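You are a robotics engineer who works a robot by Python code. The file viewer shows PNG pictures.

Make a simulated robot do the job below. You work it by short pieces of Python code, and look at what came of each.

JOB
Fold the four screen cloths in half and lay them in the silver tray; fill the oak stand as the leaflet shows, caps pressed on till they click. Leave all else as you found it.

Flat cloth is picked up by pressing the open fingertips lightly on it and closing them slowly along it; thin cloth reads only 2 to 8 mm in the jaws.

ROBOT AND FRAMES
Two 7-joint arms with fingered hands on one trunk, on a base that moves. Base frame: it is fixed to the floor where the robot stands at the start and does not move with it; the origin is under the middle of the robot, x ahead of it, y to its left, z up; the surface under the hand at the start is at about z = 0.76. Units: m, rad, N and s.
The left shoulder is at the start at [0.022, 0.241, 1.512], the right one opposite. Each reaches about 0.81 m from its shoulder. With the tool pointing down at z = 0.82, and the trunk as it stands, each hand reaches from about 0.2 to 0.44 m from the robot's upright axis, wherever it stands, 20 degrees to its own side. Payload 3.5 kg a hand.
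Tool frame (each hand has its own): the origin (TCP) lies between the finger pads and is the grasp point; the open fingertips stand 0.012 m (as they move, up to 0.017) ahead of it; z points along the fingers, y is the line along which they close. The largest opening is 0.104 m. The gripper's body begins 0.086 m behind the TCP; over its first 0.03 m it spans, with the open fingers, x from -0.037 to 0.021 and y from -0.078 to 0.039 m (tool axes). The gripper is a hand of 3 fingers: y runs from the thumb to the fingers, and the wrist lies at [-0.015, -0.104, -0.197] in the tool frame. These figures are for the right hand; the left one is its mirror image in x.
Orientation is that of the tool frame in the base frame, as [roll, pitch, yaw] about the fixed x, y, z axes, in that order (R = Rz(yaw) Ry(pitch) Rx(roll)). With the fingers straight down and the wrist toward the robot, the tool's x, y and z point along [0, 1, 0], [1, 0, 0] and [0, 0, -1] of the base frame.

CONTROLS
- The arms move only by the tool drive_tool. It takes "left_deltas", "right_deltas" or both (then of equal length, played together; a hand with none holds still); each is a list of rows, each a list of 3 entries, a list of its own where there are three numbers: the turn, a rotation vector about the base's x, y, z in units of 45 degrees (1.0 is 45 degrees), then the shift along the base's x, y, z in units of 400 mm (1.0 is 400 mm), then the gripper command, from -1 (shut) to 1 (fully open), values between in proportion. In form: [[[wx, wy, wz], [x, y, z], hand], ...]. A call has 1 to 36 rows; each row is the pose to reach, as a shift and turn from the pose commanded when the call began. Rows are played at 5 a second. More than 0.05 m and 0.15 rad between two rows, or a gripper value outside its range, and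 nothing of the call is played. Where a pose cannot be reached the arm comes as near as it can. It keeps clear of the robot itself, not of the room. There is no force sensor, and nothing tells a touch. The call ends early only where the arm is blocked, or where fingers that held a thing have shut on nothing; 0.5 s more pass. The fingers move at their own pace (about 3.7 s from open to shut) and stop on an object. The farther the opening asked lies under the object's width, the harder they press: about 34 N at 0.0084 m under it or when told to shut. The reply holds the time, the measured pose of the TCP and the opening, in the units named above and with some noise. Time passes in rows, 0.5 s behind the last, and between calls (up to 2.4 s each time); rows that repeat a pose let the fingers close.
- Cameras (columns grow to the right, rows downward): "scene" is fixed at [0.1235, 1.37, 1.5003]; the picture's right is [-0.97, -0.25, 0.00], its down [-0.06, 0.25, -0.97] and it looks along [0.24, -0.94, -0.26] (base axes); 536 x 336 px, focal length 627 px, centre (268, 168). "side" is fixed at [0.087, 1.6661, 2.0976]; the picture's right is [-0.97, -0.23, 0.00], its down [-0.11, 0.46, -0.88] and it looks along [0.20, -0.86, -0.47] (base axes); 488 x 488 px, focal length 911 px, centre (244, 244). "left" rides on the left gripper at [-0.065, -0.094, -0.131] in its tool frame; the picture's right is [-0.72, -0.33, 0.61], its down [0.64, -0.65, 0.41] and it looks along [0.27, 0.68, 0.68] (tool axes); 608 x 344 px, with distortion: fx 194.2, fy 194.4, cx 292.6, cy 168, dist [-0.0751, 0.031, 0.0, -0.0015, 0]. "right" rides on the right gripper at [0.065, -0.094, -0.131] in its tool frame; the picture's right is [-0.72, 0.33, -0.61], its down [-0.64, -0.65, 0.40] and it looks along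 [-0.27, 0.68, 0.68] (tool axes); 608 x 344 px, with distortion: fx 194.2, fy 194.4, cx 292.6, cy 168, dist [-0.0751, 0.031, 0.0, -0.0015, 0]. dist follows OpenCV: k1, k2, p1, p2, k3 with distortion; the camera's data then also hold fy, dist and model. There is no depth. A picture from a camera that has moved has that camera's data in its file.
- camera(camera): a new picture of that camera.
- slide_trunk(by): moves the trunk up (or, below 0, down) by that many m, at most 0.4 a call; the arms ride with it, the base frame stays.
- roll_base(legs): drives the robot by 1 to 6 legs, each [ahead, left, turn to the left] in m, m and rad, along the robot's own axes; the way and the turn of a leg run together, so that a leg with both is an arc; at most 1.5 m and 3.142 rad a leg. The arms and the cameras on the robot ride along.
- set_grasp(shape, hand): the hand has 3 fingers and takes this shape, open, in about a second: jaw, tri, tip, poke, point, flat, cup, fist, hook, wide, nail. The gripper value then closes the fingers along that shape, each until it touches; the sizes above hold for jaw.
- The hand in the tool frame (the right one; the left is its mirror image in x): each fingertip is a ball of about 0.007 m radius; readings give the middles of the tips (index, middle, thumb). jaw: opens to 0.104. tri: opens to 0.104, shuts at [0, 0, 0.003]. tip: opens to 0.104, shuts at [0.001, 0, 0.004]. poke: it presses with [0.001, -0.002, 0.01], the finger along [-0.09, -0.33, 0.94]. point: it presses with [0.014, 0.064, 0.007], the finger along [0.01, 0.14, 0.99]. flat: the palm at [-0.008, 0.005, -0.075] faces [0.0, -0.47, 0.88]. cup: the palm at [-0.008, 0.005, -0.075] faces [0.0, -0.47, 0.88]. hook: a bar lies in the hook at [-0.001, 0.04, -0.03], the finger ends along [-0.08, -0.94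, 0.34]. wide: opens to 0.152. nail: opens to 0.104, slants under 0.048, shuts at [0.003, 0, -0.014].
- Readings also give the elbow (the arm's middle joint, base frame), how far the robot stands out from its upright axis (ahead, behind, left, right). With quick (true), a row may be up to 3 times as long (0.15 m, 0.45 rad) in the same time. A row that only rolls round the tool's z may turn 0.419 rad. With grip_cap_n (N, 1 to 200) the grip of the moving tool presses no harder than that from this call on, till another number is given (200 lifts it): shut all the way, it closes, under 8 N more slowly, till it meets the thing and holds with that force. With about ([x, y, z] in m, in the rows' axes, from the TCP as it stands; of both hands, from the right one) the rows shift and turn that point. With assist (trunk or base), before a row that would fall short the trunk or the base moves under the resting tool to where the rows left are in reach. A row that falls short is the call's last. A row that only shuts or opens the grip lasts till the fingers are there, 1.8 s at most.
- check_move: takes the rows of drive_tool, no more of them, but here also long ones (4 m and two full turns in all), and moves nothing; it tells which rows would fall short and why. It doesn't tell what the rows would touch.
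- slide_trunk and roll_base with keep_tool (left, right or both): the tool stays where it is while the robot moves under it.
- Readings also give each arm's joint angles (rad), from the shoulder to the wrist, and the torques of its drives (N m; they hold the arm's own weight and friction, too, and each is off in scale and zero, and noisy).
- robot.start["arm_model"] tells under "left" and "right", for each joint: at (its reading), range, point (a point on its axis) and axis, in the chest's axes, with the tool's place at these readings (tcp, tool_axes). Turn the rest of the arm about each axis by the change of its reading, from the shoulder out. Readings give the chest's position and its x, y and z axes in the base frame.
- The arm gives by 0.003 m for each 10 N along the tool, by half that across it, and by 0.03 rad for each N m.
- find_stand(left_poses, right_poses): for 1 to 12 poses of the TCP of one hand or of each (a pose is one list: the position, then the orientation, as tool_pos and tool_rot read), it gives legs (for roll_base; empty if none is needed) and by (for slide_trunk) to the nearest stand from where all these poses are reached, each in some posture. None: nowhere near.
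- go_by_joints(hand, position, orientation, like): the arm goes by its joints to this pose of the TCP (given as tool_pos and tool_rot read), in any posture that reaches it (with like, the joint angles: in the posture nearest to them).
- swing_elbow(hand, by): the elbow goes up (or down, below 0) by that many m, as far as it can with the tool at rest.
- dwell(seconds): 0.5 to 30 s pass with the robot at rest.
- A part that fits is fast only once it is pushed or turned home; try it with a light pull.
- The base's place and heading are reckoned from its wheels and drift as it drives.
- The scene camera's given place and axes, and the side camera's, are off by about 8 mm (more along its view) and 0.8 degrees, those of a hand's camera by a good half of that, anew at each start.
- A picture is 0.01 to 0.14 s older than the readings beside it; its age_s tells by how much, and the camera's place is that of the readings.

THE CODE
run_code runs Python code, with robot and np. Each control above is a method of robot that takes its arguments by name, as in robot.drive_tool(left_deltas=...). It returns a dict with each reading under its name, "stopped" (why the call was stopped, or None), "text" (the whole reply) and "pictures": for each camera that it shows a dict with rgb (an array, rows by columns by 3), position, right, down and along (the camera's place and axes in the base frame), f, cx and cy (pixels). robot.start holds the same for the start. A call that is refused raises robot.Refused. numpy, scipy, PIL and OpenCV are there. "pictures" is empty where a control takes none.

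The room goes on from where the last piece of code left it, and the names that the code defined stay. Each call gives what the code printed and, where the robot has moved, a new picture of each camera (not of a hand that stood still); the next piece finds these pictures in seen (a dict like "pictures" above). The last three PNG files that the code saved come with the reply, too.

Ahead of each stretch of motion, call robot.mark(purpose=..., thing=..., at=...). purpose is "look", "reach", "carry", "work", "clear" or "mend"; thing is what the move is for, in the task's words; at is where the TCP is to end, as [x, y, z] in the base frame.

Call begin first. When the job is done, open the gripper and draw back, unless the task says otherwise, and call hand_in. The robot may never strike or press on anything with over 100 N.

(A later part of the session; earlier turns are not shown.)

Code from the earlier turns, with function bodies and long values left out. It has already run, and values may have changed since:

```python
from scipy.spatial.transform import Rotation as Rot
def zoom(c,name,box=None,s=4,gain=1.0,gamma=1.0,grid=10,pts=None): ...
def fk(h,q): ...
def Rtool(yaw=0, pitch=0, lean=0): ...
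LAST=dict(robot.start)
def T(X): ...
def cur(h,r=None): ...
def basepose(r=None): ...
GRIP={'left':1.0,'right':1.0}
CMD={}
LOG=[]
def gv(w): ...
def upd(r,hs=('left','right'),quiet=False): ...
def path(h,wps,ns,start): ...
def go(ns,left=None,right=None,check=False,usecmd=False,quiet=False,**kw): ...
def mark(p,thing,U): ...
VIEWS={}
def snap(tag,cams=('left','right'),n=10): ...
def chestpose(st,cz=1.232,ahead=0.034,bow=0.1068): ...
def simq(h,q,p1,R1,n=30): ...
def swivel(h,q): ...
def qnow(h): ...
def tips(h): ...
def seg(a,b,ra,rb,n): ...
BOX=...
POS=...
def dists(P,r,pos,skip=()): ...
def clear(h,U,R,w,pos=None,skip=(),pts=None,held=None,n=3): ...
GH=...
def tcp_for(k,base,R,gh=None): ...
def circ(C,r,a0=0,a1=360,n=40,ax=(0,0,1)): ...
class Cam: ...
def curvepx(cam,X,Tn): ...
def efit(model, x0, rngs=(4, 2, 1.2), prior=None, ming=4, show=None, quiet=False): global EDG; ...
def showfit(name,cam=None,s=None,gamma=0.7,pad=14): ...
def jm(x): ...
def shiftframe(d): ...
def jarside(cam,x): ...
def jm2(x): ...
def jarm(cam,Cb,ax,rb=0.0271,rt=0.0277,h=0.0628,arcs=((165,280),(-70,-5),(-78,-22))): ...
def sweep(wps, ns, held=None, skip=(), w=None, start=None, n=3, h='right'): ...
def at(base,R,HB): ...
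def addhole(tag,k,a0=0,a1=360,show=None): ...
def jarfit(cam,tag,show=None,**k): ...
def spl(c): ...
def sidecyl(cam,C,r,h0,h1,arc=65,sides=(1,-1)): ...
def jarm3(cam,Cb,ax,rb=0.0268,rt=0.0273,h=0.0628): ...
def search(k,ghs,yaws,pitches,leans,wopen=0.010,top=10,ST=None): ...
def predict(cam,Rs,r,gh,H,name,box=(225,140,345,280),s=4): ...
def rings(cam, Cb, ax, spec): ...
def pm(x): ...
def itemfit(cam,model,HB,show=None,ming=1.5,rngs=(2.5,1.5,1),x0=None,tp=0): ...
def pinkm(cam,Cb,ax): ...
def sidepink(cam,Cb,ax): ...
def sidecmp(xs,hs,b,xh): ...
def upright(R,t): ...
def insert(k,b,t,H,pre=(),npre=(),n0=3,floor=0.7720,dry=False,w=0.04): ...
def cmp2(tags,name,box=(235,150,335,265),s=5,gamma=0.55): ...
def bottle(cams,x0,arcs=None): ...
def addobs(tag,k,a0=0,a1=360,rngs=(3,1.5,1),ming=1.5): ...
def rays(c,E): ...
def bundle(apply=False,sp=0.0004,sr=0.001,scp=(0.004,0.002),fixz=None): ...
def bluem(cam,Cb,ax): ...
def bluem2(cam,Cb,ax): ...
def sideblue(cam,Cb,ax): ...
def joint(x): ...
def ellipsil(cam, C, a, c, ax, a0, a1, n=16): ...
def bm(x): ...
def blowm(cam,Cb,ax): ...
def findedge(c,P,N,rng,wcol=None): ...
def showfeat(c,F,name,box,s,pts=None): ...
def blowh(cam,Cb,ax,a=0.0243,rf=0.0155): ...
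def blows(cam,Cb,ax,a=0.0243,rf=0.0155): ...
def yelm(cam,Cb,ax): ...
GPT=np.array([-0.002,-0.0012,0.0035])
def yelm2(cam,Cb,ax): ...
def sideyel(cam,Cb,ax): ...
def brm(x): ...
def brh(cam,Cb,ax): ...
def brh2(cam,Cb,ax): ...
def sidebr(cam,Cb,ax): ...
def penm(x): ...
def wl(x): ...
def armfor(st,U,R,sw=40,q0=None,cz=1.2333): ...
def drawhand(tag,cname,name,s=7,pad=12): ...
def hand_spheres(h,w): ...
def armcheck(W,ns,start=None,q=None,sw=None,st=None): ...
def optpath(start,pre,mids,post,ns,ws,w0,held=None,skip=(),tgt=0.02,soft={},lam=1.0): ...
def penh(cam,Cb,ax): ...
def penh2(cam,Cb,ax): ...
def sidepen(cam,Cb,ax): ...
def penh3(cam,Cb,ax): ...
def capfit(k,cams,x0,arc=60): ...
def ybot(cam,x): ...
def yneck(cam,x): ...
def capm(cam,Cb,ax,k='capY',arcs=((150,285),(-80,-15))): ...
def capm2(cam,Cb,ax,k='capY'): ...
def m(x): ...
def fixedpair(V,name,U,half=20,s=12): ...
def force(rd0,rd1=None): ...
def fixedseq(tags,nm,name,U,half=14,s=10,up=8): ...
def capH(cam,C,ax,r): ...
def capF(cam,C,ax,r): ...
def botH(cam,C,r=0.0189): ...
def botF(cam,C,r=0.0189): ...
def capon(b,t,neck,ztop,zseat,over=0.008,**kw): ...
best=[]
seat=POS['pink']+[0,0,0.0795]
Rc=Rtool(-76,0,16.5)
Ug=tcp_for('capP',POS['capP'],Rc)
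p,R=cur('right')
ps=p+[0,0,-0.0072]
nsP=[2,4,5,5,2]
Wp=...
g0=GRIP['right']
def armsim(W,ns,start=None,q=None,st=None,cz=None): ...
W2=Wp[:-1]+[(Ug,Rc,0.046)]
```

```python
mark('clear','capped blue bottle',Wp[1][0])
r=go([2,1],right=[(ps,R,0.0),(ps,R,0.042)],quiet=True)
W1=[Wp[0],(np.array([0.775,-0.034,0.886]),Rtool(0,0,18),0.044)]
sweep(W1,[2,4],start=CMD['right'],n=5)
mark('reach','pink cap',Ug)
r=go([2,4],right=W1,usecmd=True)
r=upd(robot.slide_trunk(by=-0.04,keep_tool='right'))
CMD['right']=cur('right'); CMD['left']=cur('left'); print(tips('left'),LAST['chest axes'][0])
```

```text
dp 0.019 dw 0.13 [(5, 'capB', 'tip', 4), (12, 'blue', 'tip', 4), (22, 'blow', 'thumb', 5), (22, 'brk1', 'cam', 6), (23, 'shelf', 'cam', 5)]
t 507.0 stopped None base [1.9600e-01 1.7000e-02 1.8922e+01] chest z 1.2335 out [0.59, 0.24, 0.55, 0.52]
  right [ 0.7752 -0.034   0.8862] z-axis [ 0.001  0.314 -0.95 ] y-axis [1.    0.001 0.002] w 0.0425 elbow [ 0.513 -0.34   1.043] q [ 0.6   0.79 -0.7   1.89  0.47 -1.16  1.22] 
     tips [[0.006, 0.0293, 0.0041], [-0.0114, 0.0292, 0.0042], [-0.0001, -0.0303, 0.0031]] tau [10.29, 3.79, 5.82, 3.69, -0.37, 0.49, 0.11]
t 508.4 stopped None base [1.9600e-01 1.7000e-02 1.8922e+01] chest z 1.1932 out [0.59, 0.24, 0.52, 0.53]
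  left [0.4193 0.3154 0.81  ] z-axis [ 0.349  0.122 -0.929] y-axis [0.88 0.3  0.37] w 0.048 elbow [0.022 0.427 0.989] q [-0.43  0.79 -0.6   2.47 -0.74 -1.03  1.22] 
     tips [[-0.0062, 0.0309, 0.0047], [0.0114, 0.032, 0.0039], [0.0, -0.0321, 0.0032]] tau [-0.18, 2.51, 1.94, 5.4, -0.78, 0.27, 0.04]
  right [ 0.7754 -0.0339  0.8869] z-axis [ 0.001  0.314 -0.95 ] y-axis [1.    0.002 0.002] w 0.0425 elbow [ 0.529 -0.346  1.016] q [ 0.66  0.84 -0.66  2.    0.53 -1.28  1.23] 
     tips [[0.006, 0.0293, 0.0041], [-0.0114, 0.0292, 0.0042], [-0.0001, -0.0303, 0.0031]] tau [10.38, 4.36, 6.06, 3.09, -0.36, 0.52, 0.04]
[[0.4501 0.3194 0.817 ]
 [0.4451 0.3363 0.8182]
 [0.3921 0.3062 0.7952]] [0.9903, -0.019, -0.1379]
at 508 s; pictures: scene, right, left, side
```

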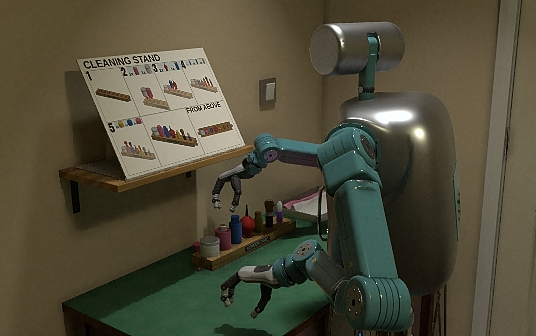

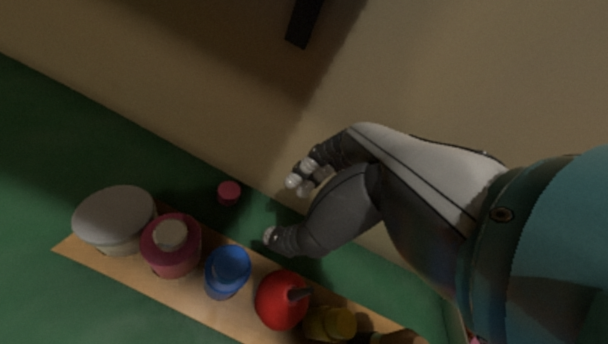

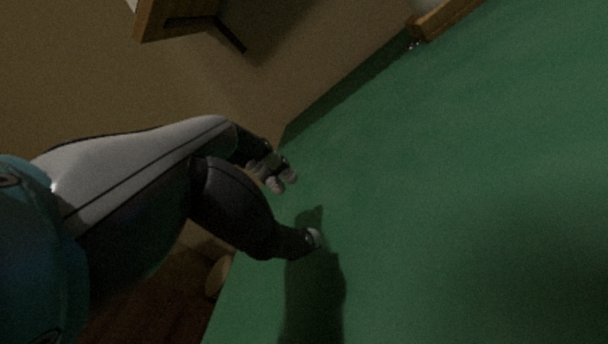

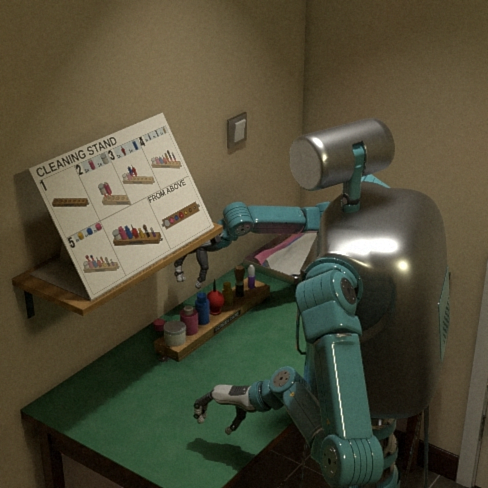

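```python
V=snap('145',('right',),16); c45=Cam(V,'right')
x=efit(lambda x:rings(c45,[x[0],x[1],0.76],(0,0,1),[('c',0.0192,x[2],0,360),('c',0,0.016,-60,60)]),[*POS['capP'][:2],0.0155],rngs=(3,1.5,1),ming=1.5)
x=efit(lambda x:[(c45,*circ([x[0],x[1],0.8617],x[2],0,360,36))],[0.717,0.0405,0.0118],rngs=(3,2,1),ming=1.5)
p,R=cur('right'); nsP=[5,5,2]
Wp=optpath((p,R),[],[(0.80,-0.012,0.828,-38,20)],[(Ug+[-0.005,-0.002,0.030],Rtool(-73,0,16.5),0.046),(Ug+[-0.001,0,0.014],Rc,0.046)],nsP,[0.046],0.044,soft={'wall':0.016,'capP':0.006},tgt=0.022)
armsim(Wp,nsP); go(nsP,right=Wp,check=True);
```

```text
fit [0.8212 0.0401 0.0152] | n,mean,sd [(45, -0.01, 0.22), (15, -0.36, 0.17)]
fit [0.7161 0.04   0.0114] | n,mean,sd [(35, -0.01, 0.63)]
[(0.801, -0.06, 0.837, -35, 17)]
dp 0.029 dw 0.16 [(10, 'capP', 'tip', 12), (11, 'wall', 'finger', 5), (12, 'brk1', 'wrist', 7), (16, 'capB', 'thumb', 1), (16, 'table', 'tip', 12), (19, 'blow', 'thumb', 3), (20, 'blue', 'tip', 2)]
armsim [(0.018, 'brk1', 7), (0.03, 'shelf', 7), (0.05, 'leaflet', 7), (0.073, 'blow', 7)] sw [58, 57, 55, 53, 50, 47, 42, 38, 35, 34, 33, 33] q [ 0.93 -0.02 -0.73  0.94 -0.2  -1.79  2.25] elbow [ 0.547 -0.089  0.994]
Traceback (most recent call last):
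  File "code317", line 6, in <module>
    armsim(Wp,nsP); go(nsP,right=Wp,check=True);
                    ~~^^^^^^^^^^^^^^^^^^^^^^^^^
  File "code10", line 33, in go
    assert dp<0.0495 and dw<0.149,(h,dp,dw)
           ^^^^^^^^^^^^^^^^^^^^^^
AssertionError: ('right', np.float64(0.029116491350972135), np.float64(0.16325836742144445))
at 508 s; pictures: none, as the robot has not moved
```

```python
nsP=[3,4,5,2]
Wp=optpath((p,R),[],[(0.79,-0.03,0.86,-14,19),(0.802,-0.015,0.82,-42,20)],[(Ug+[-0.005,-0.002,0.026],Rtool(-73,0,16.5),0.046),(Ug+[-0.001,0,0.014],Rc,0.046)],nsP,[0.044,0.046],0.044,soft={'wall':0.017,'capP':0.006,'capB':0.017},tgt=0.022)
armsim(Wp,nsP); go(nsP,right=Wp,check=True);
```

```text
[(0.79, -0.031, 0.875, -18, 26), (0.805, -0.002, 0.835, -45, 27)]
dp 0.015 dw 0.14 [(10, 'capP', 'tip', 14), (16, 'capB', 'thumb', 1), (16, 'table', 'tip', 14), (16, 'wall', 'finger', 4), (21, 'blue', 'thumb', 5), (21, 'brk1', 'cam', 2), (22, 'pink', 'thumb', 7)]
armsim [(0.027, 'brk1', 7), (0.029, 'shelf', 6), (0.056, 'leaflet', 6), (0.076, 'pink', 14)] sw [58, 56, 53, 50, 47, 44, 41, 39, 36, 33, 32, 30, 30, 30] q [ 0.91 -0.04 -0.68  0.94 -0.26 -1.78  2.23] elbow [ 0.543 -0.086  0.991]
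every row is in reach
right fingertips at the last pose, as now bent (base frame): [[0.783, -0.274, 0.788], [0.767, -0.272, 0.783], [0.784, -0.215, 0.787]]
at 508 s; pictures: scene, side
```

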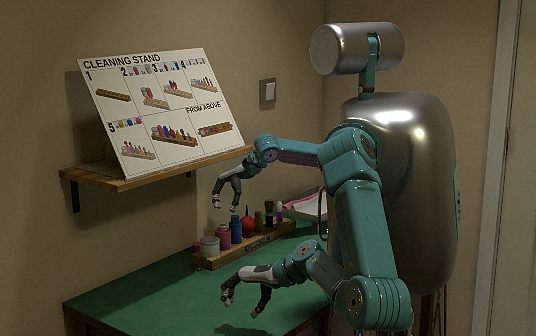

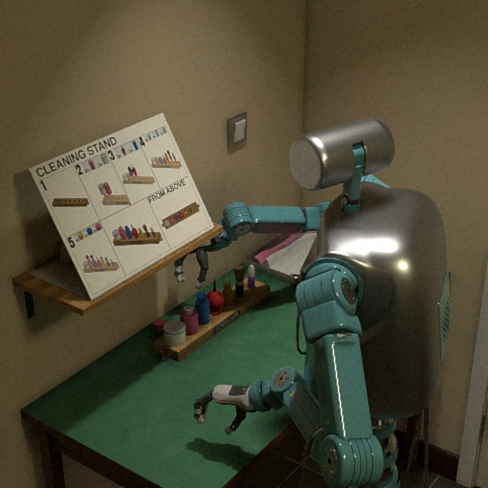

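```python
mark('reach','pink cap',Ug)
r=go(nsP,right=Wp)
V=snap('146',('right','side','scene'),30); c46=Cam(V,'right')
x=efit(lambda x:rings(c46,[x[0],x[1],0.76],(0,0,1),[('c',0.0192,x[2],50,330),('c',0,0.016,-80,-35)]),[*POS['capP'][:2],0.0155],rngs=(3,1.5,1),ming=1); showfit('a.png',pad=35,gamma=0.45)
zoom(V['scene'],'b.png',(150,150,280,270),8,gamma=0.55)
```

```text
t 511.6 stopped None base [1.9600e-01 1.7000e-02 1.8922e+01] chest z 1.194 out [0.65, 0.24, 0.52, 0.3]
  right [0.8218 0.0395 0.7903] z-axis [ 0.277  0.07  -0.958] y-axis [ 0.24  -0.971 -0.002] w 0.044 elbow [ 0.545 -0.087  0.993] q [ 0.92 -0.03 -0.7   0.94 -0.22 -1.78  2.24] 
     tips [[0.0057, 0.0302, 0.004], [-0.0106, 0.0306, 0.0034], [-0.0001, -0.0303, 0.0031]] tau [14.29, -1.46, 1.74, 4.79, -0.53, -0.03, 0.07]
fit [0.8216 0.0396 0.0153] | n,mean,sd [(35, -0.01, 0.34), (6, -0.12, 0.23)]
at 512 s; pictures: scene, right, side, a.png, b.png
```

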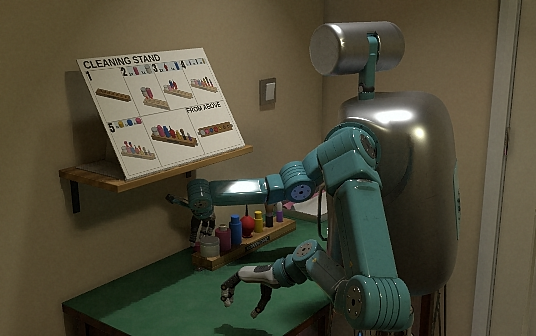

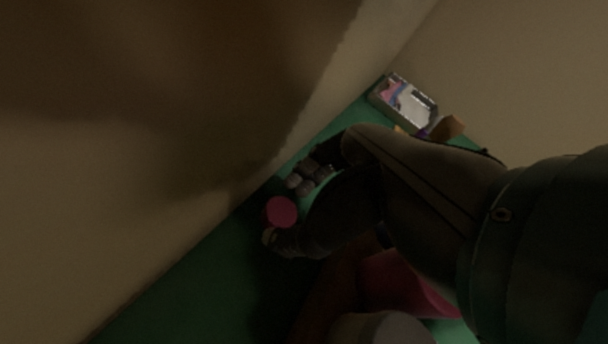

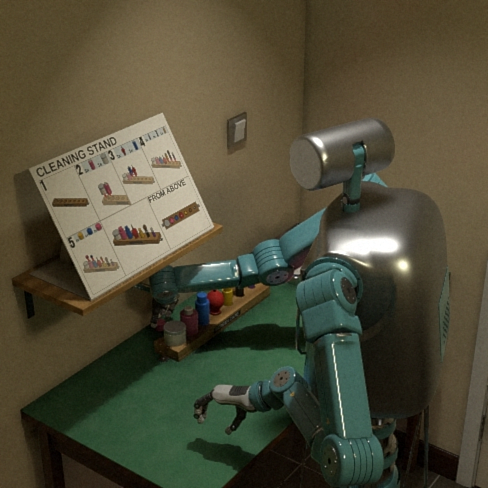

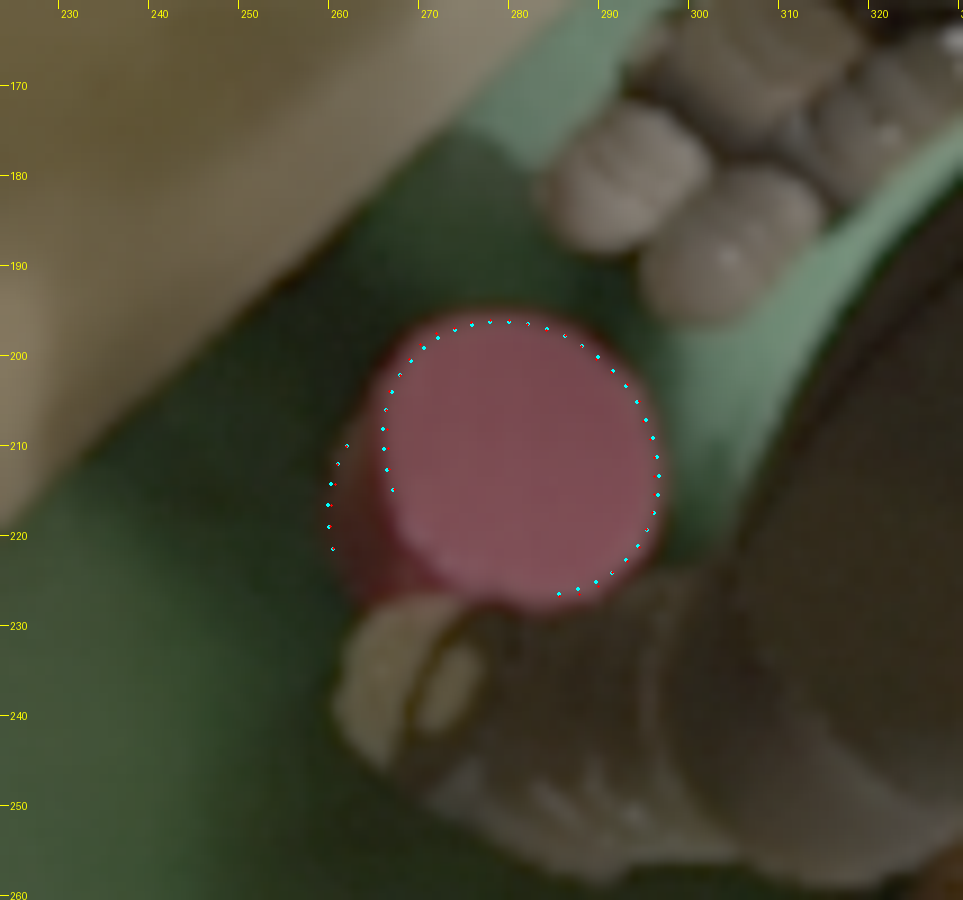

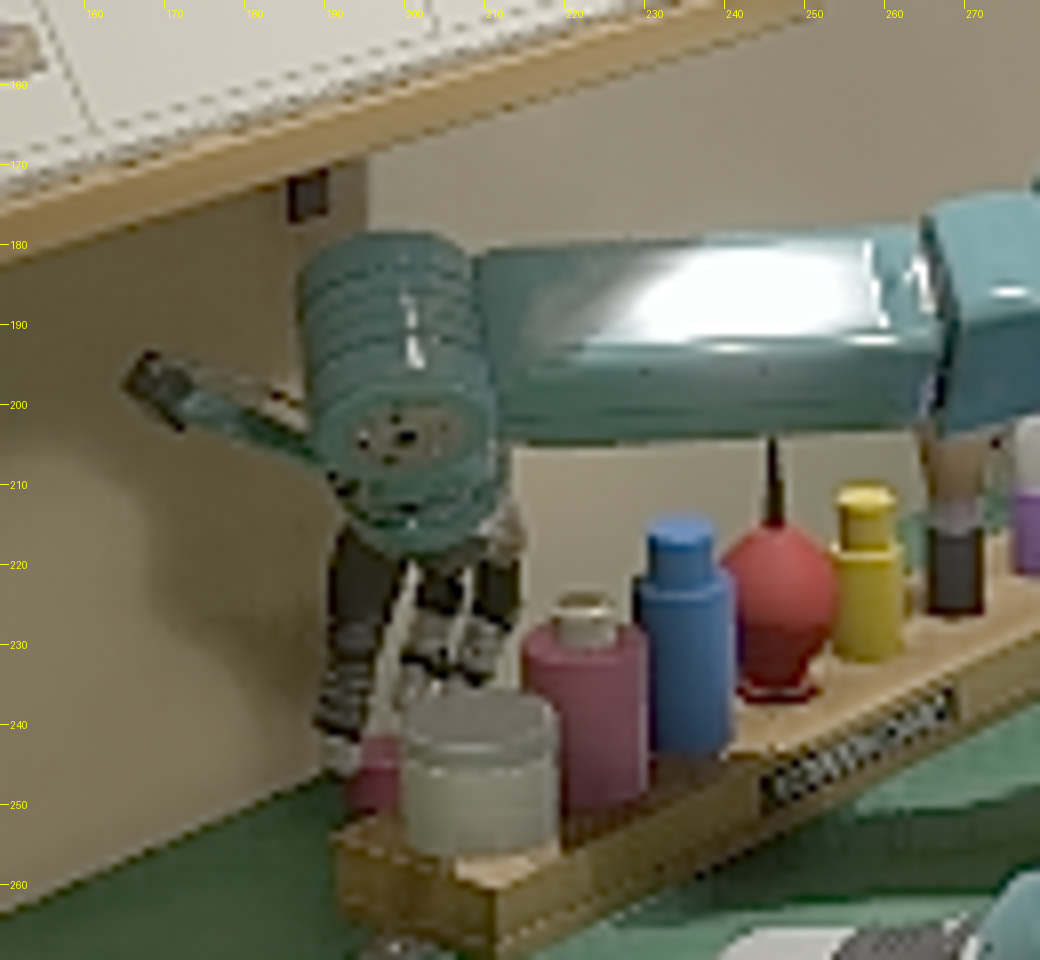

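```python
print(POS)
print(cur('right'))
```

```text
{'jar': array([0.71693476, 0.09780779, 0.7717    ]), 'pink': array([0.717 , 0.0405, 0.7707]), 'blue': array([ 0.7175, -0.0147,  0.7707]), 'yel': array([ 0.7169, -0.1283,  0.7707]), 'blow': array([ 0.7165, -0.0708,  0.7717]), 'brush': array([ 0.7165, -0.1828,  0.7717]), 'pen': array([ 0.7165, -0.2389,  0.7717]), 'capP': array([0.82152237, 0.04030634, 0.76      ]), 'capY': array([ 0.7169, -0.1283,  0.8365]), 'capB': array([ 0.7175, -0.0147,  0.8555])}
(array([0.82175629, 0.03954935, 0.7903    ]), array([[ 0.93026178,  0.24033793,  0.27721959],
       [ 0.22987898, -0.97068808,  0.07014488],
       [ 0.28595223, -0.00152615, -0.95824266]]))
at 512 s; pictures: none, as the robot has not moved
```

```python
V=VIEWS['146']; print(V.keys())
zoom(V['right'],'a.png',None,2,gamma=0.7,grid=50)
S=snap('147',('side','scene'),6)
zoom(S['side'],'b.png',None,2,gamma=0.7,grid=50)
```

```text
dict_keys(['right', 'side', 'scene'])
at 512 s; pictures: a.png, b.png
```

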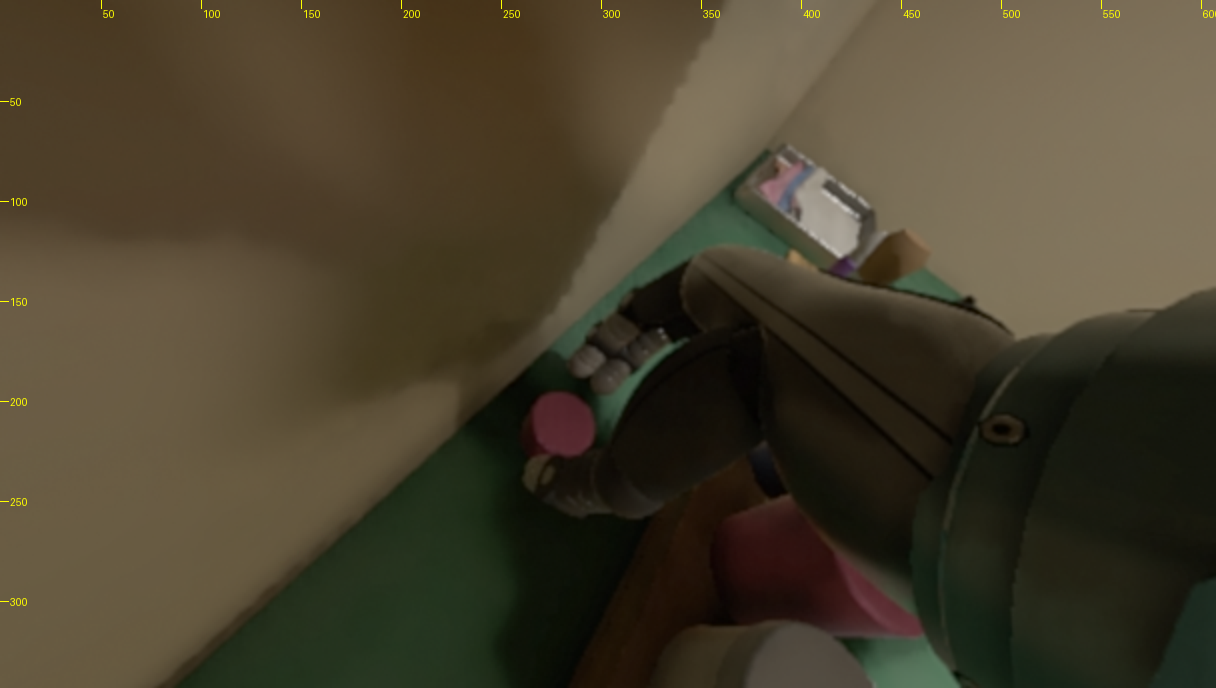

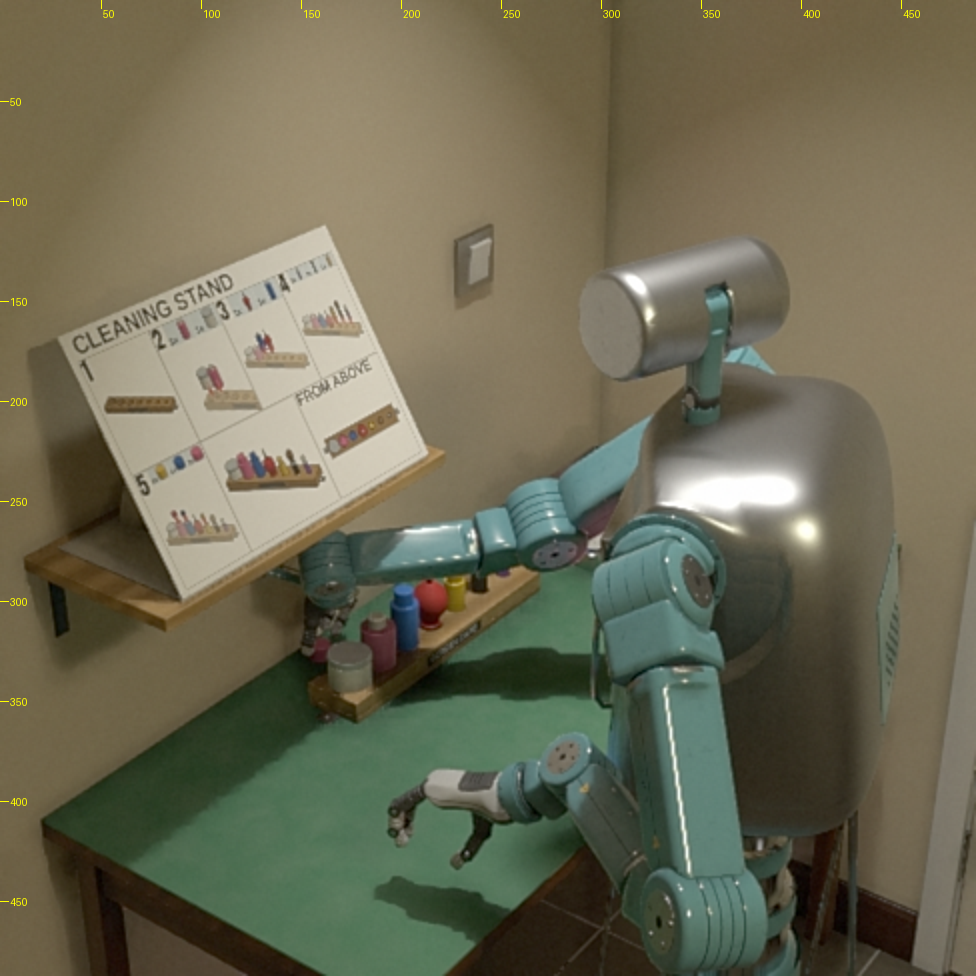

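```python
POS['capP'][:2]=(0.8215,0.0398)
Ug=tcp_for('capP',POS['capP'],Rc); print(Ug, GH['capP'], GPT, clear('right',Ug,Rc,0.042,skip=('capP',),n=5))
mark('reach','pink cap',Ug)
r=go([2,1],right=[(Ug,Rc,0.042),(Ug,Rc,0.0)],grip_cap_n=15)
p,R=cur('right'); CB=R.T@(POS['capP']-p); print(CB, tips('right') if True else '')
V=snap('148',('right','side','scene'),8)
zoom(V['right'],'a.png',(235,150,335,265),7,gamma=0.55)
```

```text
[0.82268646 0.03885908 0.7764239 ] 0.0125 [-0.002  -0.0012  0.0035] [(2, 'table', 'tip'), (18, 'wall', 'cam'), (20, 'pink', 'palm'), (28, 'jar', 'wrist'), (38, 'blue', 'palm')]
t 514.0 stopped None base [1.9600e-01 1.7000e-02 1.8922e+01] chest z 1.1939 out [0.65, 0.24, 0.52, 0.3]
  right [0.8223 0.0383 0.7762] z-axis [ 0.277  0.072 -0.958] y-axis [ 0.241 -0.971 -0.003] w 0.0211 elbow [ 0.543 -0.085  0.992] q [ 0.92 -0.04 -0.7   0.89 -0.23 -1.74  2.26] 
     tips [[0.006, 0.0163, 0.0048], [-0.0104, 0.0166, 0.0037], [-0.0005, -0.0221, 0.0033]] tau [14.62, -2.17, 1.68, 4.7, -0.54, -0.13, 0.04]
[-0.00505442 -0.00163029  0.01540358] [[0.8332 0.0242 0.7733]
 [0.8177 0.02   0.7696]
 [0.8175 0.0598 0.773 ]]
at 514 s; pictures: scene, right, side, a.png
```

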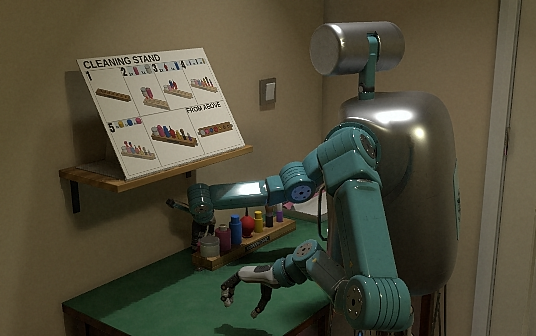

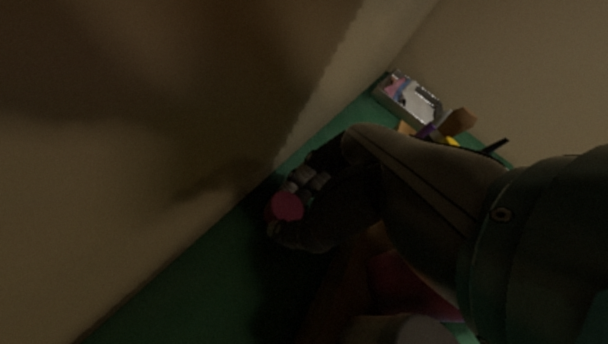

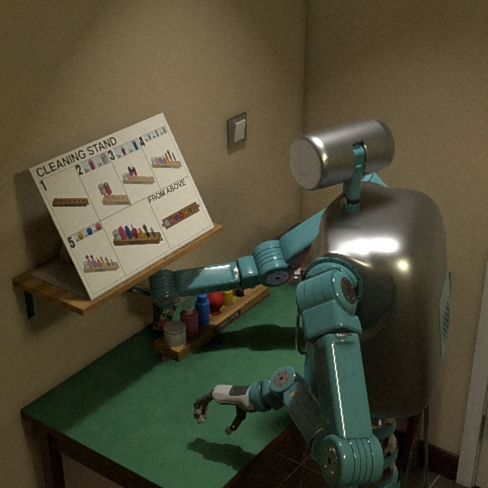

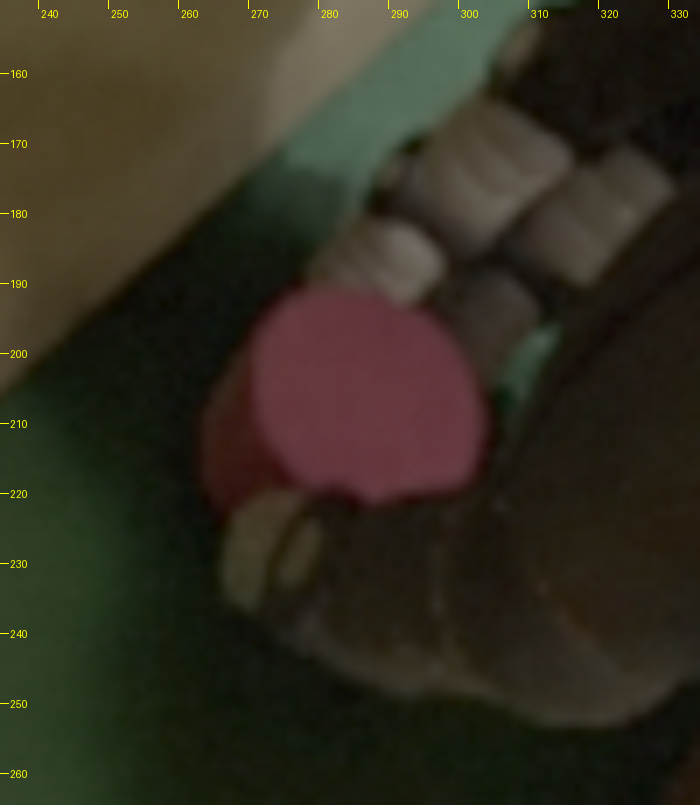

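```python
for t in [k for k in VIEWS if k[:3].isdigit() and int(k[:3])>=125]:
    V=VIEWS[t]; c=V.get('right') or list(V.values())[0]; rd=c['read']
    print(t, list(V.keys()), cur('right',rd)[0].round(4), {k:(np.round(rd[k],4).tolist()) for k in rd if k.startswith('right') and ('open' in k or 'tips' in k or 'grip' in k)})
V=VIEWS['148']; cam=Cam(V,'right')
x=efit(lambda x:rings(cam,(x[0],x[1],0.760),(0,0,1),[('c',0.0190,x[2],60,300),('c',0.0003,x[2],-80,-25)]),[0.8215,0.0398,0.0156],show='a.png')
```

```text
125 ['right'] [0.6345 0.0465 0.8125] {'right_gripper_width': 0.0186, 'right_fingertips': [[0.0058, 0.0157, 0.0037], [-0.0105, 0.0151, 0.0036], [-0.0001, -0.0181, 0.0031]]}
126 ['right', 'side', 'scene'] [ 0.6981 -0.1984  0.8566] {'right_gripper_width': 0.0183, 'right_fingertips': [[0.0049, 0.0144, 0.004], [-0.0109, 0.0151, 0.0028], [-0.0001, -0.0181, 0.0031]]}
127 ['right', 'side'] [ 0.7181 -0.1829  0.8236] {'right_gripper_width': 0.0183, 'right_fingertips': [[0.0049, 0.0144, 0.004], [-0.0109, 0.0151, 0.0028], [-0.0001, -0.0181, 0.0031]]}
128 ['right', 'side', 'scene'] [ 0.8108 -0.0442  0.8269] {'right_gripper_width': 0.04, 'right_fingertips': [[0.0065, 0.0269, 0.005], [-0.0111, 0.0273, 0.0034], [-0.0003, -0.0295, 0.003]]}
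129 ['right'] [ 0.832  -0.0413  0.8104] {'right_gripper_width': 0.0121, 'right_fingertips': [[0.0057, 0.0127, 0.0049], [-0.0106, 0.0127, 0.0043], [0.0003, -0.0156, 0.0032]]}
130 ['right', 'side', 'scene'] [ 0.7371 -0.242   0.853 ] {'right_gripper_width': 0.0133, 'right_fingertips': [[0.006, 0.0129, 0.0037], [-0.0103, 0.0125, 0.004], [0.0003, -0.0156, 0.0032]]}
131 ['right', 'side', 'scene'] [ 0.7185 -0.2402  0.8227] {'right_gripper_width': 0.0133, 'right_fingertips': [[0.006, 0.0129, 0.0037], [-0.0103, 0.0125, 0.004], [0.0003, -0.0156, 0.0032]]}
132 ['right', 'side', 'scene'] [ 0.805  -0.1734  0.7892] {'right_gripper_width': 0.0366, 'right_fingertips': [[0.006, 0.025, 0.0039], [-0.0106, 0.025, 0.0043], [-0.0001, -0.0274, 0.0031]]}
133 ['right'] [ 0.8051 -0.1738  0.7761] {'right_gripper_width': 0.0155, 'right_fingertips': [[0.0052, 0.0142, 0.0041], [-0.0112, 0.0128, 0.003], [-0.0003, -0.0161, 0.0037]]}
134 ['right', 'side', 'scene'] [ 0.7192 -0.1286  0.8834] {'right_gripper_width': 0.0124, 'right_fingertips': [[0.0058, 0.0128, 0.004], [-0.0109, 0.0122, 0.0028], [-0.0003, -0.0161, 0.0037]]}
135 ['right', 'side', 'scene'] [ 0.7194 -0.1259  0.8574] {'right_gripper_width': 0.0124, 'right_fingertips': [[0.0058, 0.0128, 0.004], [-0.0109, 0.0122, 0.0028], [-0.0003, -0.0161, 0.0037]]}
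136 ['right', 'side', 'scene'] [ 0.7203 -0.1257  0.8511] {'right_gripper_width': 0.0139, 'right_fingertips': [[0.0059, 0.0117, 0.0041], [-0.0109, 0.0122, 0.0028], [-0.001, -0.0158, 0.0025]]}
137 ['right', 'side', 'scene'] [ 0.7196 -0.1255  0.8489] {'right_gripper_width': 0.0109, 'right_fingertips': [[0.0124, 0.0041, 0.0011], [-0.0104, 0.0126, 0.0036], [-0.001, -0.0126, 0.002]]}
138 ['right', 'side', 'scene'] [ 0.7196 -0.1257  0.854 ] {'right_gripper_width': 0.0127, 'right_fingertips': [[0.0058, 0.0085, 0.0035], [-0.0104, 0.0126, 0.0036], [0.0029, -0.0149, 0.0028]]}
139 ['right', 'side', 'scene'] [ 0.7195 -0.1254  0.8586] {'right_gripper_width': 0.0133, 'right_fingertips': [[0.0064, 0.0111, 0.0028], [-0.011, 0.0146, 0.0039], [0.0014, -0.0152, 0.0026]]}
139b ['right'] [ 0.7198 -0.1256  0.8503] {'right_gripper_width': 0.0378, 'right_fingertips': [[0.0062, 0.0259, 0.0038], [-0.0108, 0.0252, 0.0035], [-0.0002, -0.0273, 0.0032]]}
140 ['right', 'side', 'scene'] [ 0.8255 -0.2346  0.7902] {'right_gripper_width': 0.0397, 'right_fingertips': [[0.0067, 0.0263, 0.0041], [-0.0111, 0.0267, 0.0041], [0.0005, -0.0283, 0.0037]]}
141 ['right'] [ 0.827  -0.2362  0.7763] {'right_gripper_width': 0.018, 'right_fingertips': [[0.0063, 0.0147, 0.0036], [-0.0108, 0.0152, 0.003], [0.0, -0.0178, 0.0035]]}
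142 ['right', 'side', 'scene'] [ 0.7198 -0.0162  0.8982] {'right_gripper_width': 0.017, 'right_fingertips': [[0.0067, 0.014, 0.0045], [-0.0105, 0.0148, 0.0043], [0.0, -0.0178, 0.0035]]}
143 ['right', 'side', 'scene'] [ 0.7213 -0.0133  0.8698] {'right_gripper_width': 0.0177, 'right_fingertips': [[0.005, 0.0135, 0.0035], [-0.0114, 0.0139, 0.0023], [0.0013, -0.0183, 0.0031]]}
144 ['right', 'side', 'scene'] [ 0.7203 -0.014   0.8779] {'right_gripper_width': 0.017, 'right_fingertips': [[0.005, 0.0135, 0.0035], [-0.0114, 0.0139, 0.0023], [-0.0012, -0.0181, 0.0027]]}
145 ['right'] [ 0.7754 -0.0339  0.8869] {'right_gripper_width': 0.0425, 'right_fingertips': [[0.006, 0.0293, 0.0041], [-0.0114, 0.0292, 0.0042], [-0.0001, -0.0303, 0.0031]]}
146 ['right', 'side', 'scene'] [0.8218 0.0395 0.7903] {'right_gripper_width': 0.044, 'right_fingertips': [[0.0057, 0.0302, 0.004], [-0.0106, 0.0306, 0.0034], [-0.0001, -0.0303, 0.0031]]}
147 ['side', 'scene'] [0.8218 0.0395 0.7903] {'right_gripper_width': 0.044, 'right_fingertips': [[0.0057, 0.0302, 0.004], [-0.0106, 0.0306, 0.0034], [-0.0001, -0.0303, 0.0031]]}
148 ['right', 'side', 'scene'] [0.8223 0.0383 0.7762] {'right_gripper_width': 0.0211, 'right_fingertips': [[0.006, 0.0163, 0.0048], [-0.0104, 0.0166, 0.0037], [-0.0005, -0.0221, 0.0033]]}
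fit [0.8213 0.0398 0.0153] | n,mean,sd [(27, -0.02, 0.27), (4, 0.73, 0.05)]
at 514 s; pictures: a.png
```

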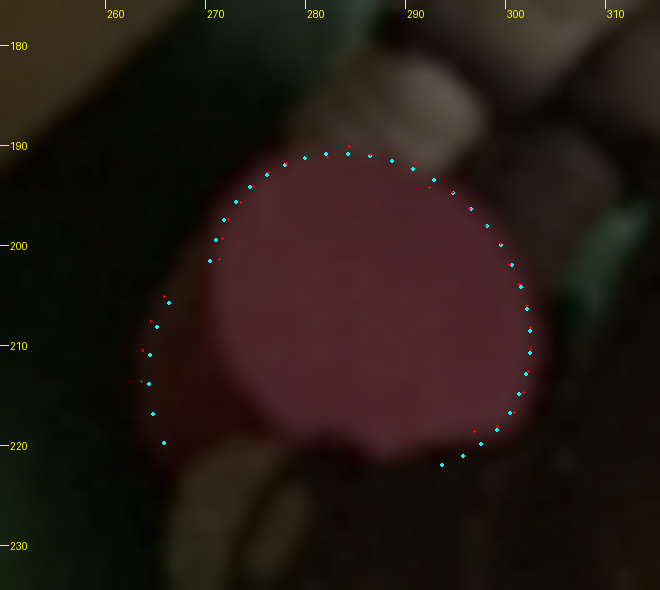

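```python
POS['capP'][:2]=(0.8214,0.0398)
p,R=cur('right'); CB=R.T@(POS['capP']-p); print(CB)
NK=np.array([0.7167,0.0403])
for yaw in (15,22,28,33,38,45):
    Rk=Rot.from_euler('z',yaw+76,degrees=True).as_matrix()@R
    print(yaw,[clear('right',at((*NK,z),Rk,CB),Rk,0.024,skip=('capP','pink'),n=3) for z in (0.875,0.848)])
```

```text
[-0.00514744 -0.00165438  0.01537591]
15 [[(6, 'shelf', 'wrist'), (22, 'brk1', 'wrist'), (30, 'leaflet', 'wrist')], [(14, 'shelf', 'wrist'), (26, 'jar', 'tip'), (29, 'blue', 'tip')]]
22 [[(15, 'shelf', 'wrist'), (25, 'brk1', 'wrist'), (35, 'capB', 'tip')], [(22, 'shelf', 'wrist'), (24, 'jar', 'tip'), (27, 'blue', 'thumb')]]
28 [[(20, 'shelf', 'wrist'), (28, 'brk1', 'wrist'), (33, 'capB', 'tip')], [(23, 'jar', 'tip'), (25, 'blue', 'thumb'), (25, 'capB', 'thumb')]]
33 [[(20, 'shelf', 'cam'), (30, 'brk1', 'wrist'), (32, 'capB', 'thumb')], [(22, 'jar', 'tip'), (23, 'capB', 'thumb'), (23, 'blue', 'thumb')]]
38 [[(19, 'shelf', 'cam'), (30, 'capB', 'thumb'), (32, 'brk1', 'wrist')], [(20, 'capB', 'thumb'), (21, 'blue', 'thumb'), (22, 'jar', 'tip')]]
45 [[(19, 'shelf', 'cam'), (28, 'capB', 'thumb'), (33, 'brk1', 'wrist')], [(16, 'capB', 'thumb'), (18, 'blue', 'thumb'), (21, 'jar', 'tip')]]
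at 514 s; pictures: none, as the robot has not moved
```

```python
Rk=Rot.from_euler('z',30+76,degrees=True).as_matrix()@R
Uh=at((*NK,0.875),Rk,CB); print(Uh)
st=cur('right')
pre=[(st[0]+[0,-0.001,0.012],st[1],0.0)]
mids=[(0.812,0.01,0.825,-50,22),(0.795,-0.02,0.87,-20,24),(0.765,-0.01,0.895,10,20)]
post=[(Uh,Rk,0.0)]
ns=[2,4,5,5,5]
import copy
_w=GRIP['right']
W=optpath(st,[(a,b,0.024) for a,b,c in pre],mids,[(a,b,0.024) for a,b,c in post],ns,[0.024]*3,0.024,held=('capP',CB),soft={'table':0.002,'pink':0.012,'wall':0.018},tgt=0.022)
print(GRIP)
q=armsim(W,ns)
```

```text
[0.71791459 0.04161773 0.8912    ]
[(0.811, 0.032, 0.809, -55, 20), (0.797, 0.02, 0.834, -25, 24), (0.782, 0.027, 0.87, 5, 20)]
dp 0.019 dw 0.12 [(5, 'table', 'held', 1), (8, 'pink', 'held', 19), (18, 'wall', 'cam', 1), (20, 'shelf', 'cam', 20), (21, 'brk1', 'cam', 17), (22, 'capB', 'palm', 8), (25, 'blue', 'held', 19)]
{'left': np.float64(-0.07692307692307687), 'right': np.float64(-1.0)}
armsim [(0.028, 'brk1', 9), (0.028, 'shelf', 14), (0.053, 'leaflet', 20), (0.069, 'pink', 1)] sw [31, 31, 32, 34, 36, 38, 40, 41, 43, 46, 48, 50, 52, 54, 55, 57, 58, 60, 61, 62, 62] q [ 0.82  0.78 -0.85  1.99  0.78 -1.16  0.85] elbow [ 0.554 -0.324  1.025]
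at 514 s; pictures: none, as the robot has not moved
```

```python
Rk2=Rot.from_euler('z',24+76,degrees=True).as_matrix()@R
post=[(at((NK[0]+0.024,NK[1]-0.004,0.8765),Rk2,CB),Rk2,0.024),(Uh,Rk,0.024)]
ns=[2,4,4,4,3,3]
mids=[(0.811,0.032,0.809,-55,20),(0.797,0.02,0.84,-27,24),(0.78,0.025,0.875,2,20)]
W=optpath(st,[(a,b,0.024) for a,b,c in pre],mids,post,ns,[0.024]*3,0.024,held=('capP',CB),soft={'table':0.002,'pink':0.013,'wall':0.018},tgt=0.022)
q=armsim(W,ns)
W0=[(a,b,0.0) for a,b,c in W]
c=go(ns,right=W0,check=True)
```

```text
[(0.81, 0.032, 0.81, -52, 21), (0.797, 0.025, 0.836, -25, 25), (0.777, 0.028, 0.865, 3, 21)]
dp 0.018 dw 0.14 [(5, 'table', 'held', 1), (13, 'pink', 'thumb', 8), (15, 'shelf', 'cam', 17), (18, 'wall', 'cam', 1), (21, 'brk1', 'wrist', 9), (22, 'capB', 'palm', 7), (26, 'blue', 'thumb', 14)]
armsim [(0.027, 'brk1', 9), (0.027, 'shelf', 16), (0.05, 'leaflet', 17), (0.069, 'pink', 1)] sw [31, 31, 32, 34, 36, 39, 41, 43, 45, 48, 50, 52, 55, 57, 59, 60, 61, 61, 62, 62] q [ 0.82  0.79 -0.85  1.99  0.78 -1.15  0.85] elbow [ 0.554 -0.324  1.026]
every row is in reach
right fingertips at the last pose, as now bent (base frame): [[0.699, -0.197, 0.888], [0.702, -0.213, 0.884], [0.662, -0.21, 0.888]]
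at 514 s; pictures: scene, side
```

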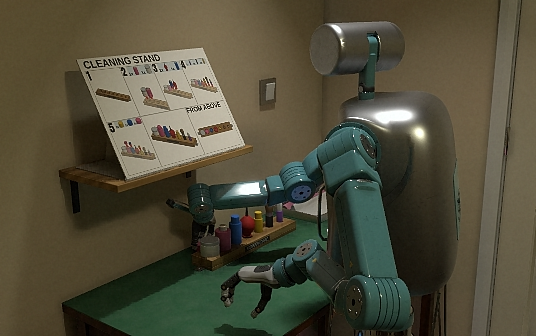

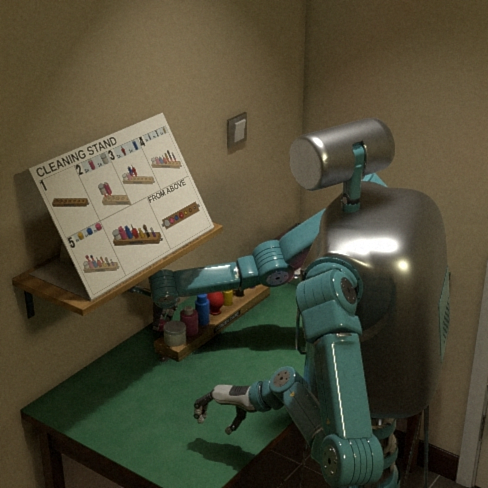

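```python
Rk2=Rot.from_euler('z',25+76,degrees=True).as_matrix()@R
post=[(at((NK[0]+0.022,NK[1]-0.005,0.8745),Rk2,CB),Rk2,0.024),(Uh,Rk,0.024)]
W=optpath(st,[(a,b,0.024) for a,b,c in pre],mids,post,ns,[0.024]*3,0.024,held=('capP',CB),soft={'table':0.002,'pink':0.02,'wall':0.018},tgt=0.022)
q=armsim(W,ns)
```

```text
[(0.815, 0.032, 0.818, -54, 26), (0.797, 0.014, 0.847, -25, 27), (0.789, 0.017, 0.867, 4, 18)]
dp 0.024 dw 0.14 [(4, 'table', 'held', 1), (13, 'pink', 'held', 17), (17, 'shelf', 'cam', 17), (17, 'wall', 'finger', 7), (21, 'brk1', 'wrist', 8), (21, 'capB', 'palm', 6), (27, 'blue', 'thumb', 12)]
armsim [(0.027, 'brk1', 8), (0.03, 'shelf', 9), (0.053, 'leaflet', 17), (0.069, 'pink', 1)] sw [31, 31, 32, 34, 37, 39, 41, 44, 47, 49, 52, 54, 57, 58, 60, 61, 62, 62, 63, 63] q [ 0.83  0.79 -0.86  1.99  0.78 -1.15  0.86] elbow [ 0.555 -0.325  1.028]
at 514 s; pictures: none, as the robot has not moved
```

```python
W0=[(a,b,0.0) for a,b,c in W]
mark('carry','pink cap',Uh)
r=go(ns,right=W0)
V=snap('149',('right','side','scene'),12)
p,R=cur('right'); b0=p+R@CB; print('cap by hand',b0.round(4))
zoom(V['right'],'a.png',(235,150,345,290),7,gamma=0.55)
fixedpair(V,'b.png',(0.7167,0.0403,0.865))
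```

```text
t 518.4 stopped None base [1.9600e-01 1.7000e-02 1.8922e+01] chest z 1.1934 out [0.56, 0.24, 0.52, 0.52]
  right [0.7177 0.0421 0.8907] z-axis [-0.137  0.249 -0.959] y-axis [0.867 0.498 0.005] w 0.0208 elbow [ 0.557 -0.328  1.035] q [ 0.86  0.82 -0.9   2.    0.78 -1.12  0.89] 
     tips [[0.006, 0.0163, 0.0048], [-0.0104, 0.0164, 0.0038], [-0.0008, -0.022, 0.0023]] tau [11.6, 2.52, 6.53, 2.74, -0.13, 0.6, 0.0]
cap by hand [0.7166 0.0408 0.8745]
at 518 s; pictures: scene, right, side, a.png, b.png
```

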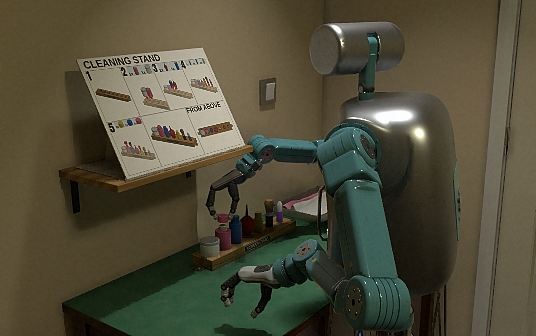

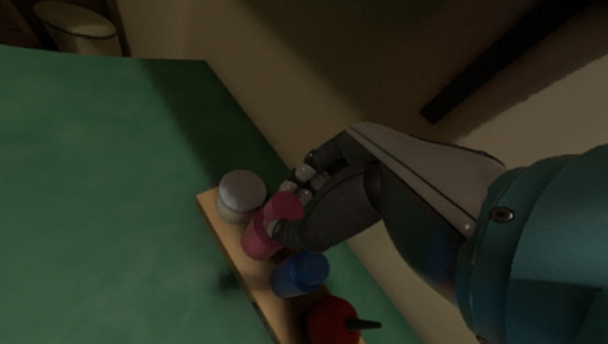

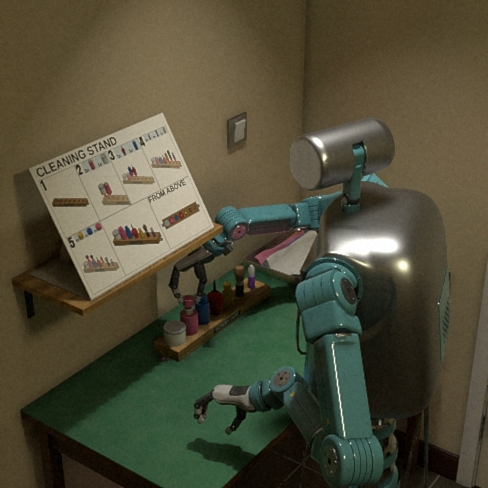

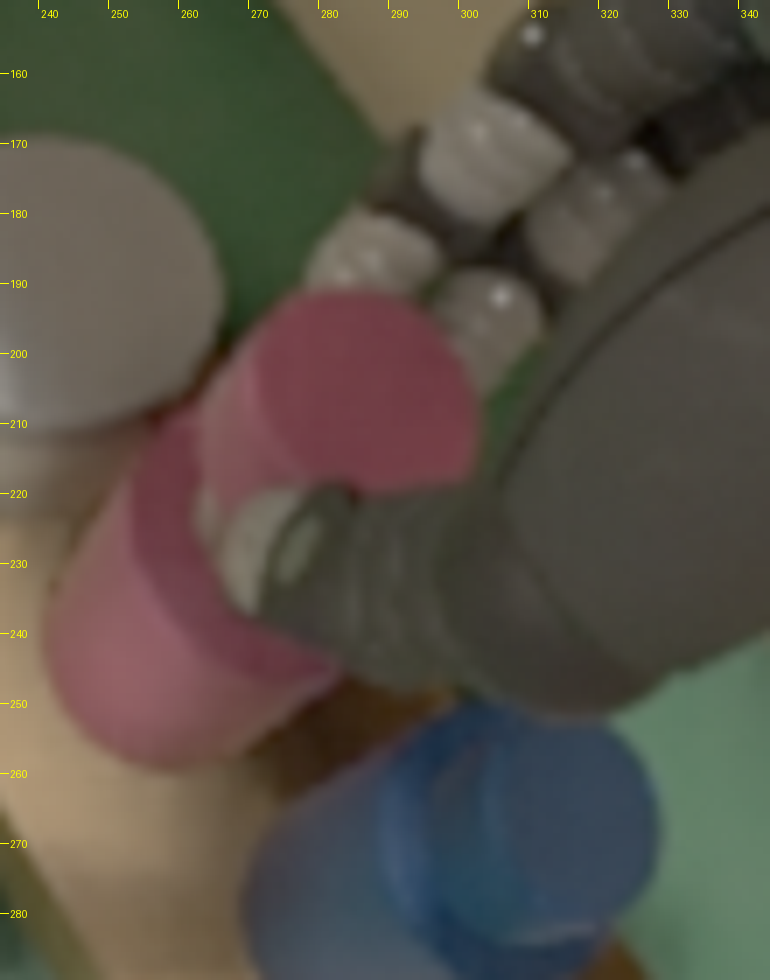

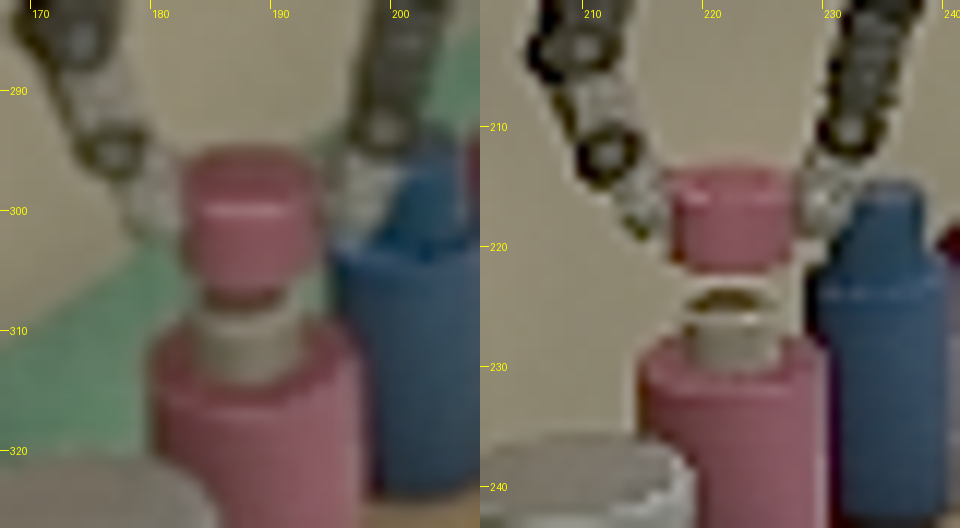

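```python
V=VIEWS['149']; ch,cs,cc=Cam(V,'right'),Cam(V,'side'),Cam(V,'scene')
rc=0.0157
def pbH(cam,C,r=0.0222): return rings(cam,C,(0,0,1),[('s',r,0.028,0.06,-1),('s',r,0.03,0.072,1),('c',0.0788,r-0.0003,-90,40),('c',0.0912,0.0115,-75,-35)])
def pbF(cam,C,r=0.0222): return rings(cam,C,(0,0,1),[('s',r,0.055,0.075,-1),('s',r,0.055,0.075,1),('c',0.0795,0.0115,-70,70)])
xb=efit(lambda x:pbH(ch,(x[0],x[1],0.7707),x[2]),[0.7167,0.0403,0.0222],rngs=(3,2,1.2),show='a.png')
xc=efit(lambda x:capH(ch,(x[0],x[1],b0[2]+x[4]),(x[2],x[3],1),rc),[b0[0],b0[1],0,0,0],rngs=(3,2,1.2),prior=lambda x:np.array([x[2]/0.03*0.3,x[3]/0.03*0.3,x[4]/0.0007*0.3]),show='b.png')
for c_ in (cs,cc):
    print('bottle',end=' '); efit(lambda x:pbF(c_,(x[0],0.0403,x[1]),x[2]),[0.7167,0.7707,0.0222],rngs=(2,1.5,1.2))
    print('cap   ',end=' '); efit(lambda x:capF(c_,(x[0],b0[1],x[1]),(0,0,1),x[2]),[b0[0],b0[2],rc],rngs=(2,1.5,1.2))
print(cs.pos(),cc.pos(),ch.pos())
```

```text
fit [0.7171 0.0404 0.023 ] | n,mean,sd [(10, -0.18, 0.06), (9, -0.1, 0.23), (14, -0.22, 0.46), (1, 1.29, 0.0)]
fit [ 0.7141  0.0426  0.035  -0.027   0.0014] | n,mean,sd [(19, 0.03, 0.38), (6, 0.12, 0.16), (10, 0.03, 0.12)]
bottle fit [0.7163 0.7697 0.023 ] | n,mean,sd [(10, 0.03, 0.03), (10, 0.02, 0.06), (17, -0.1, 0.32)]
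cap    fit [0.7161 0.8744 0.0145] | n,mean,sd [(17, 0.27, 0.15), (16, 0.19, 0.09), (10, 0.31, 0.14), (10, -0.53, 0.29)]
bottle fit [0.7168 0.7689 0.0232] | n,mean,sd [(10, 0.01, 0.06), (10, 0.02, 0.04), (17, -0.03, 0.3)]
cap    fit [0.7156 0.8748 0.0153] | n,mean,sd [(17, 0.04, 0.29), (17, 0.02, 0.18), (10, -0.01, 0.45), (10, -0.13, 0.38)]
[-0.56958641  1.56864464  2.1011366 ] [-0.43072932  1.32045735  1.50054034] [0.62158981 0.01553142 1.03838102]
at 518 s; pictures: a.png, b.png
```

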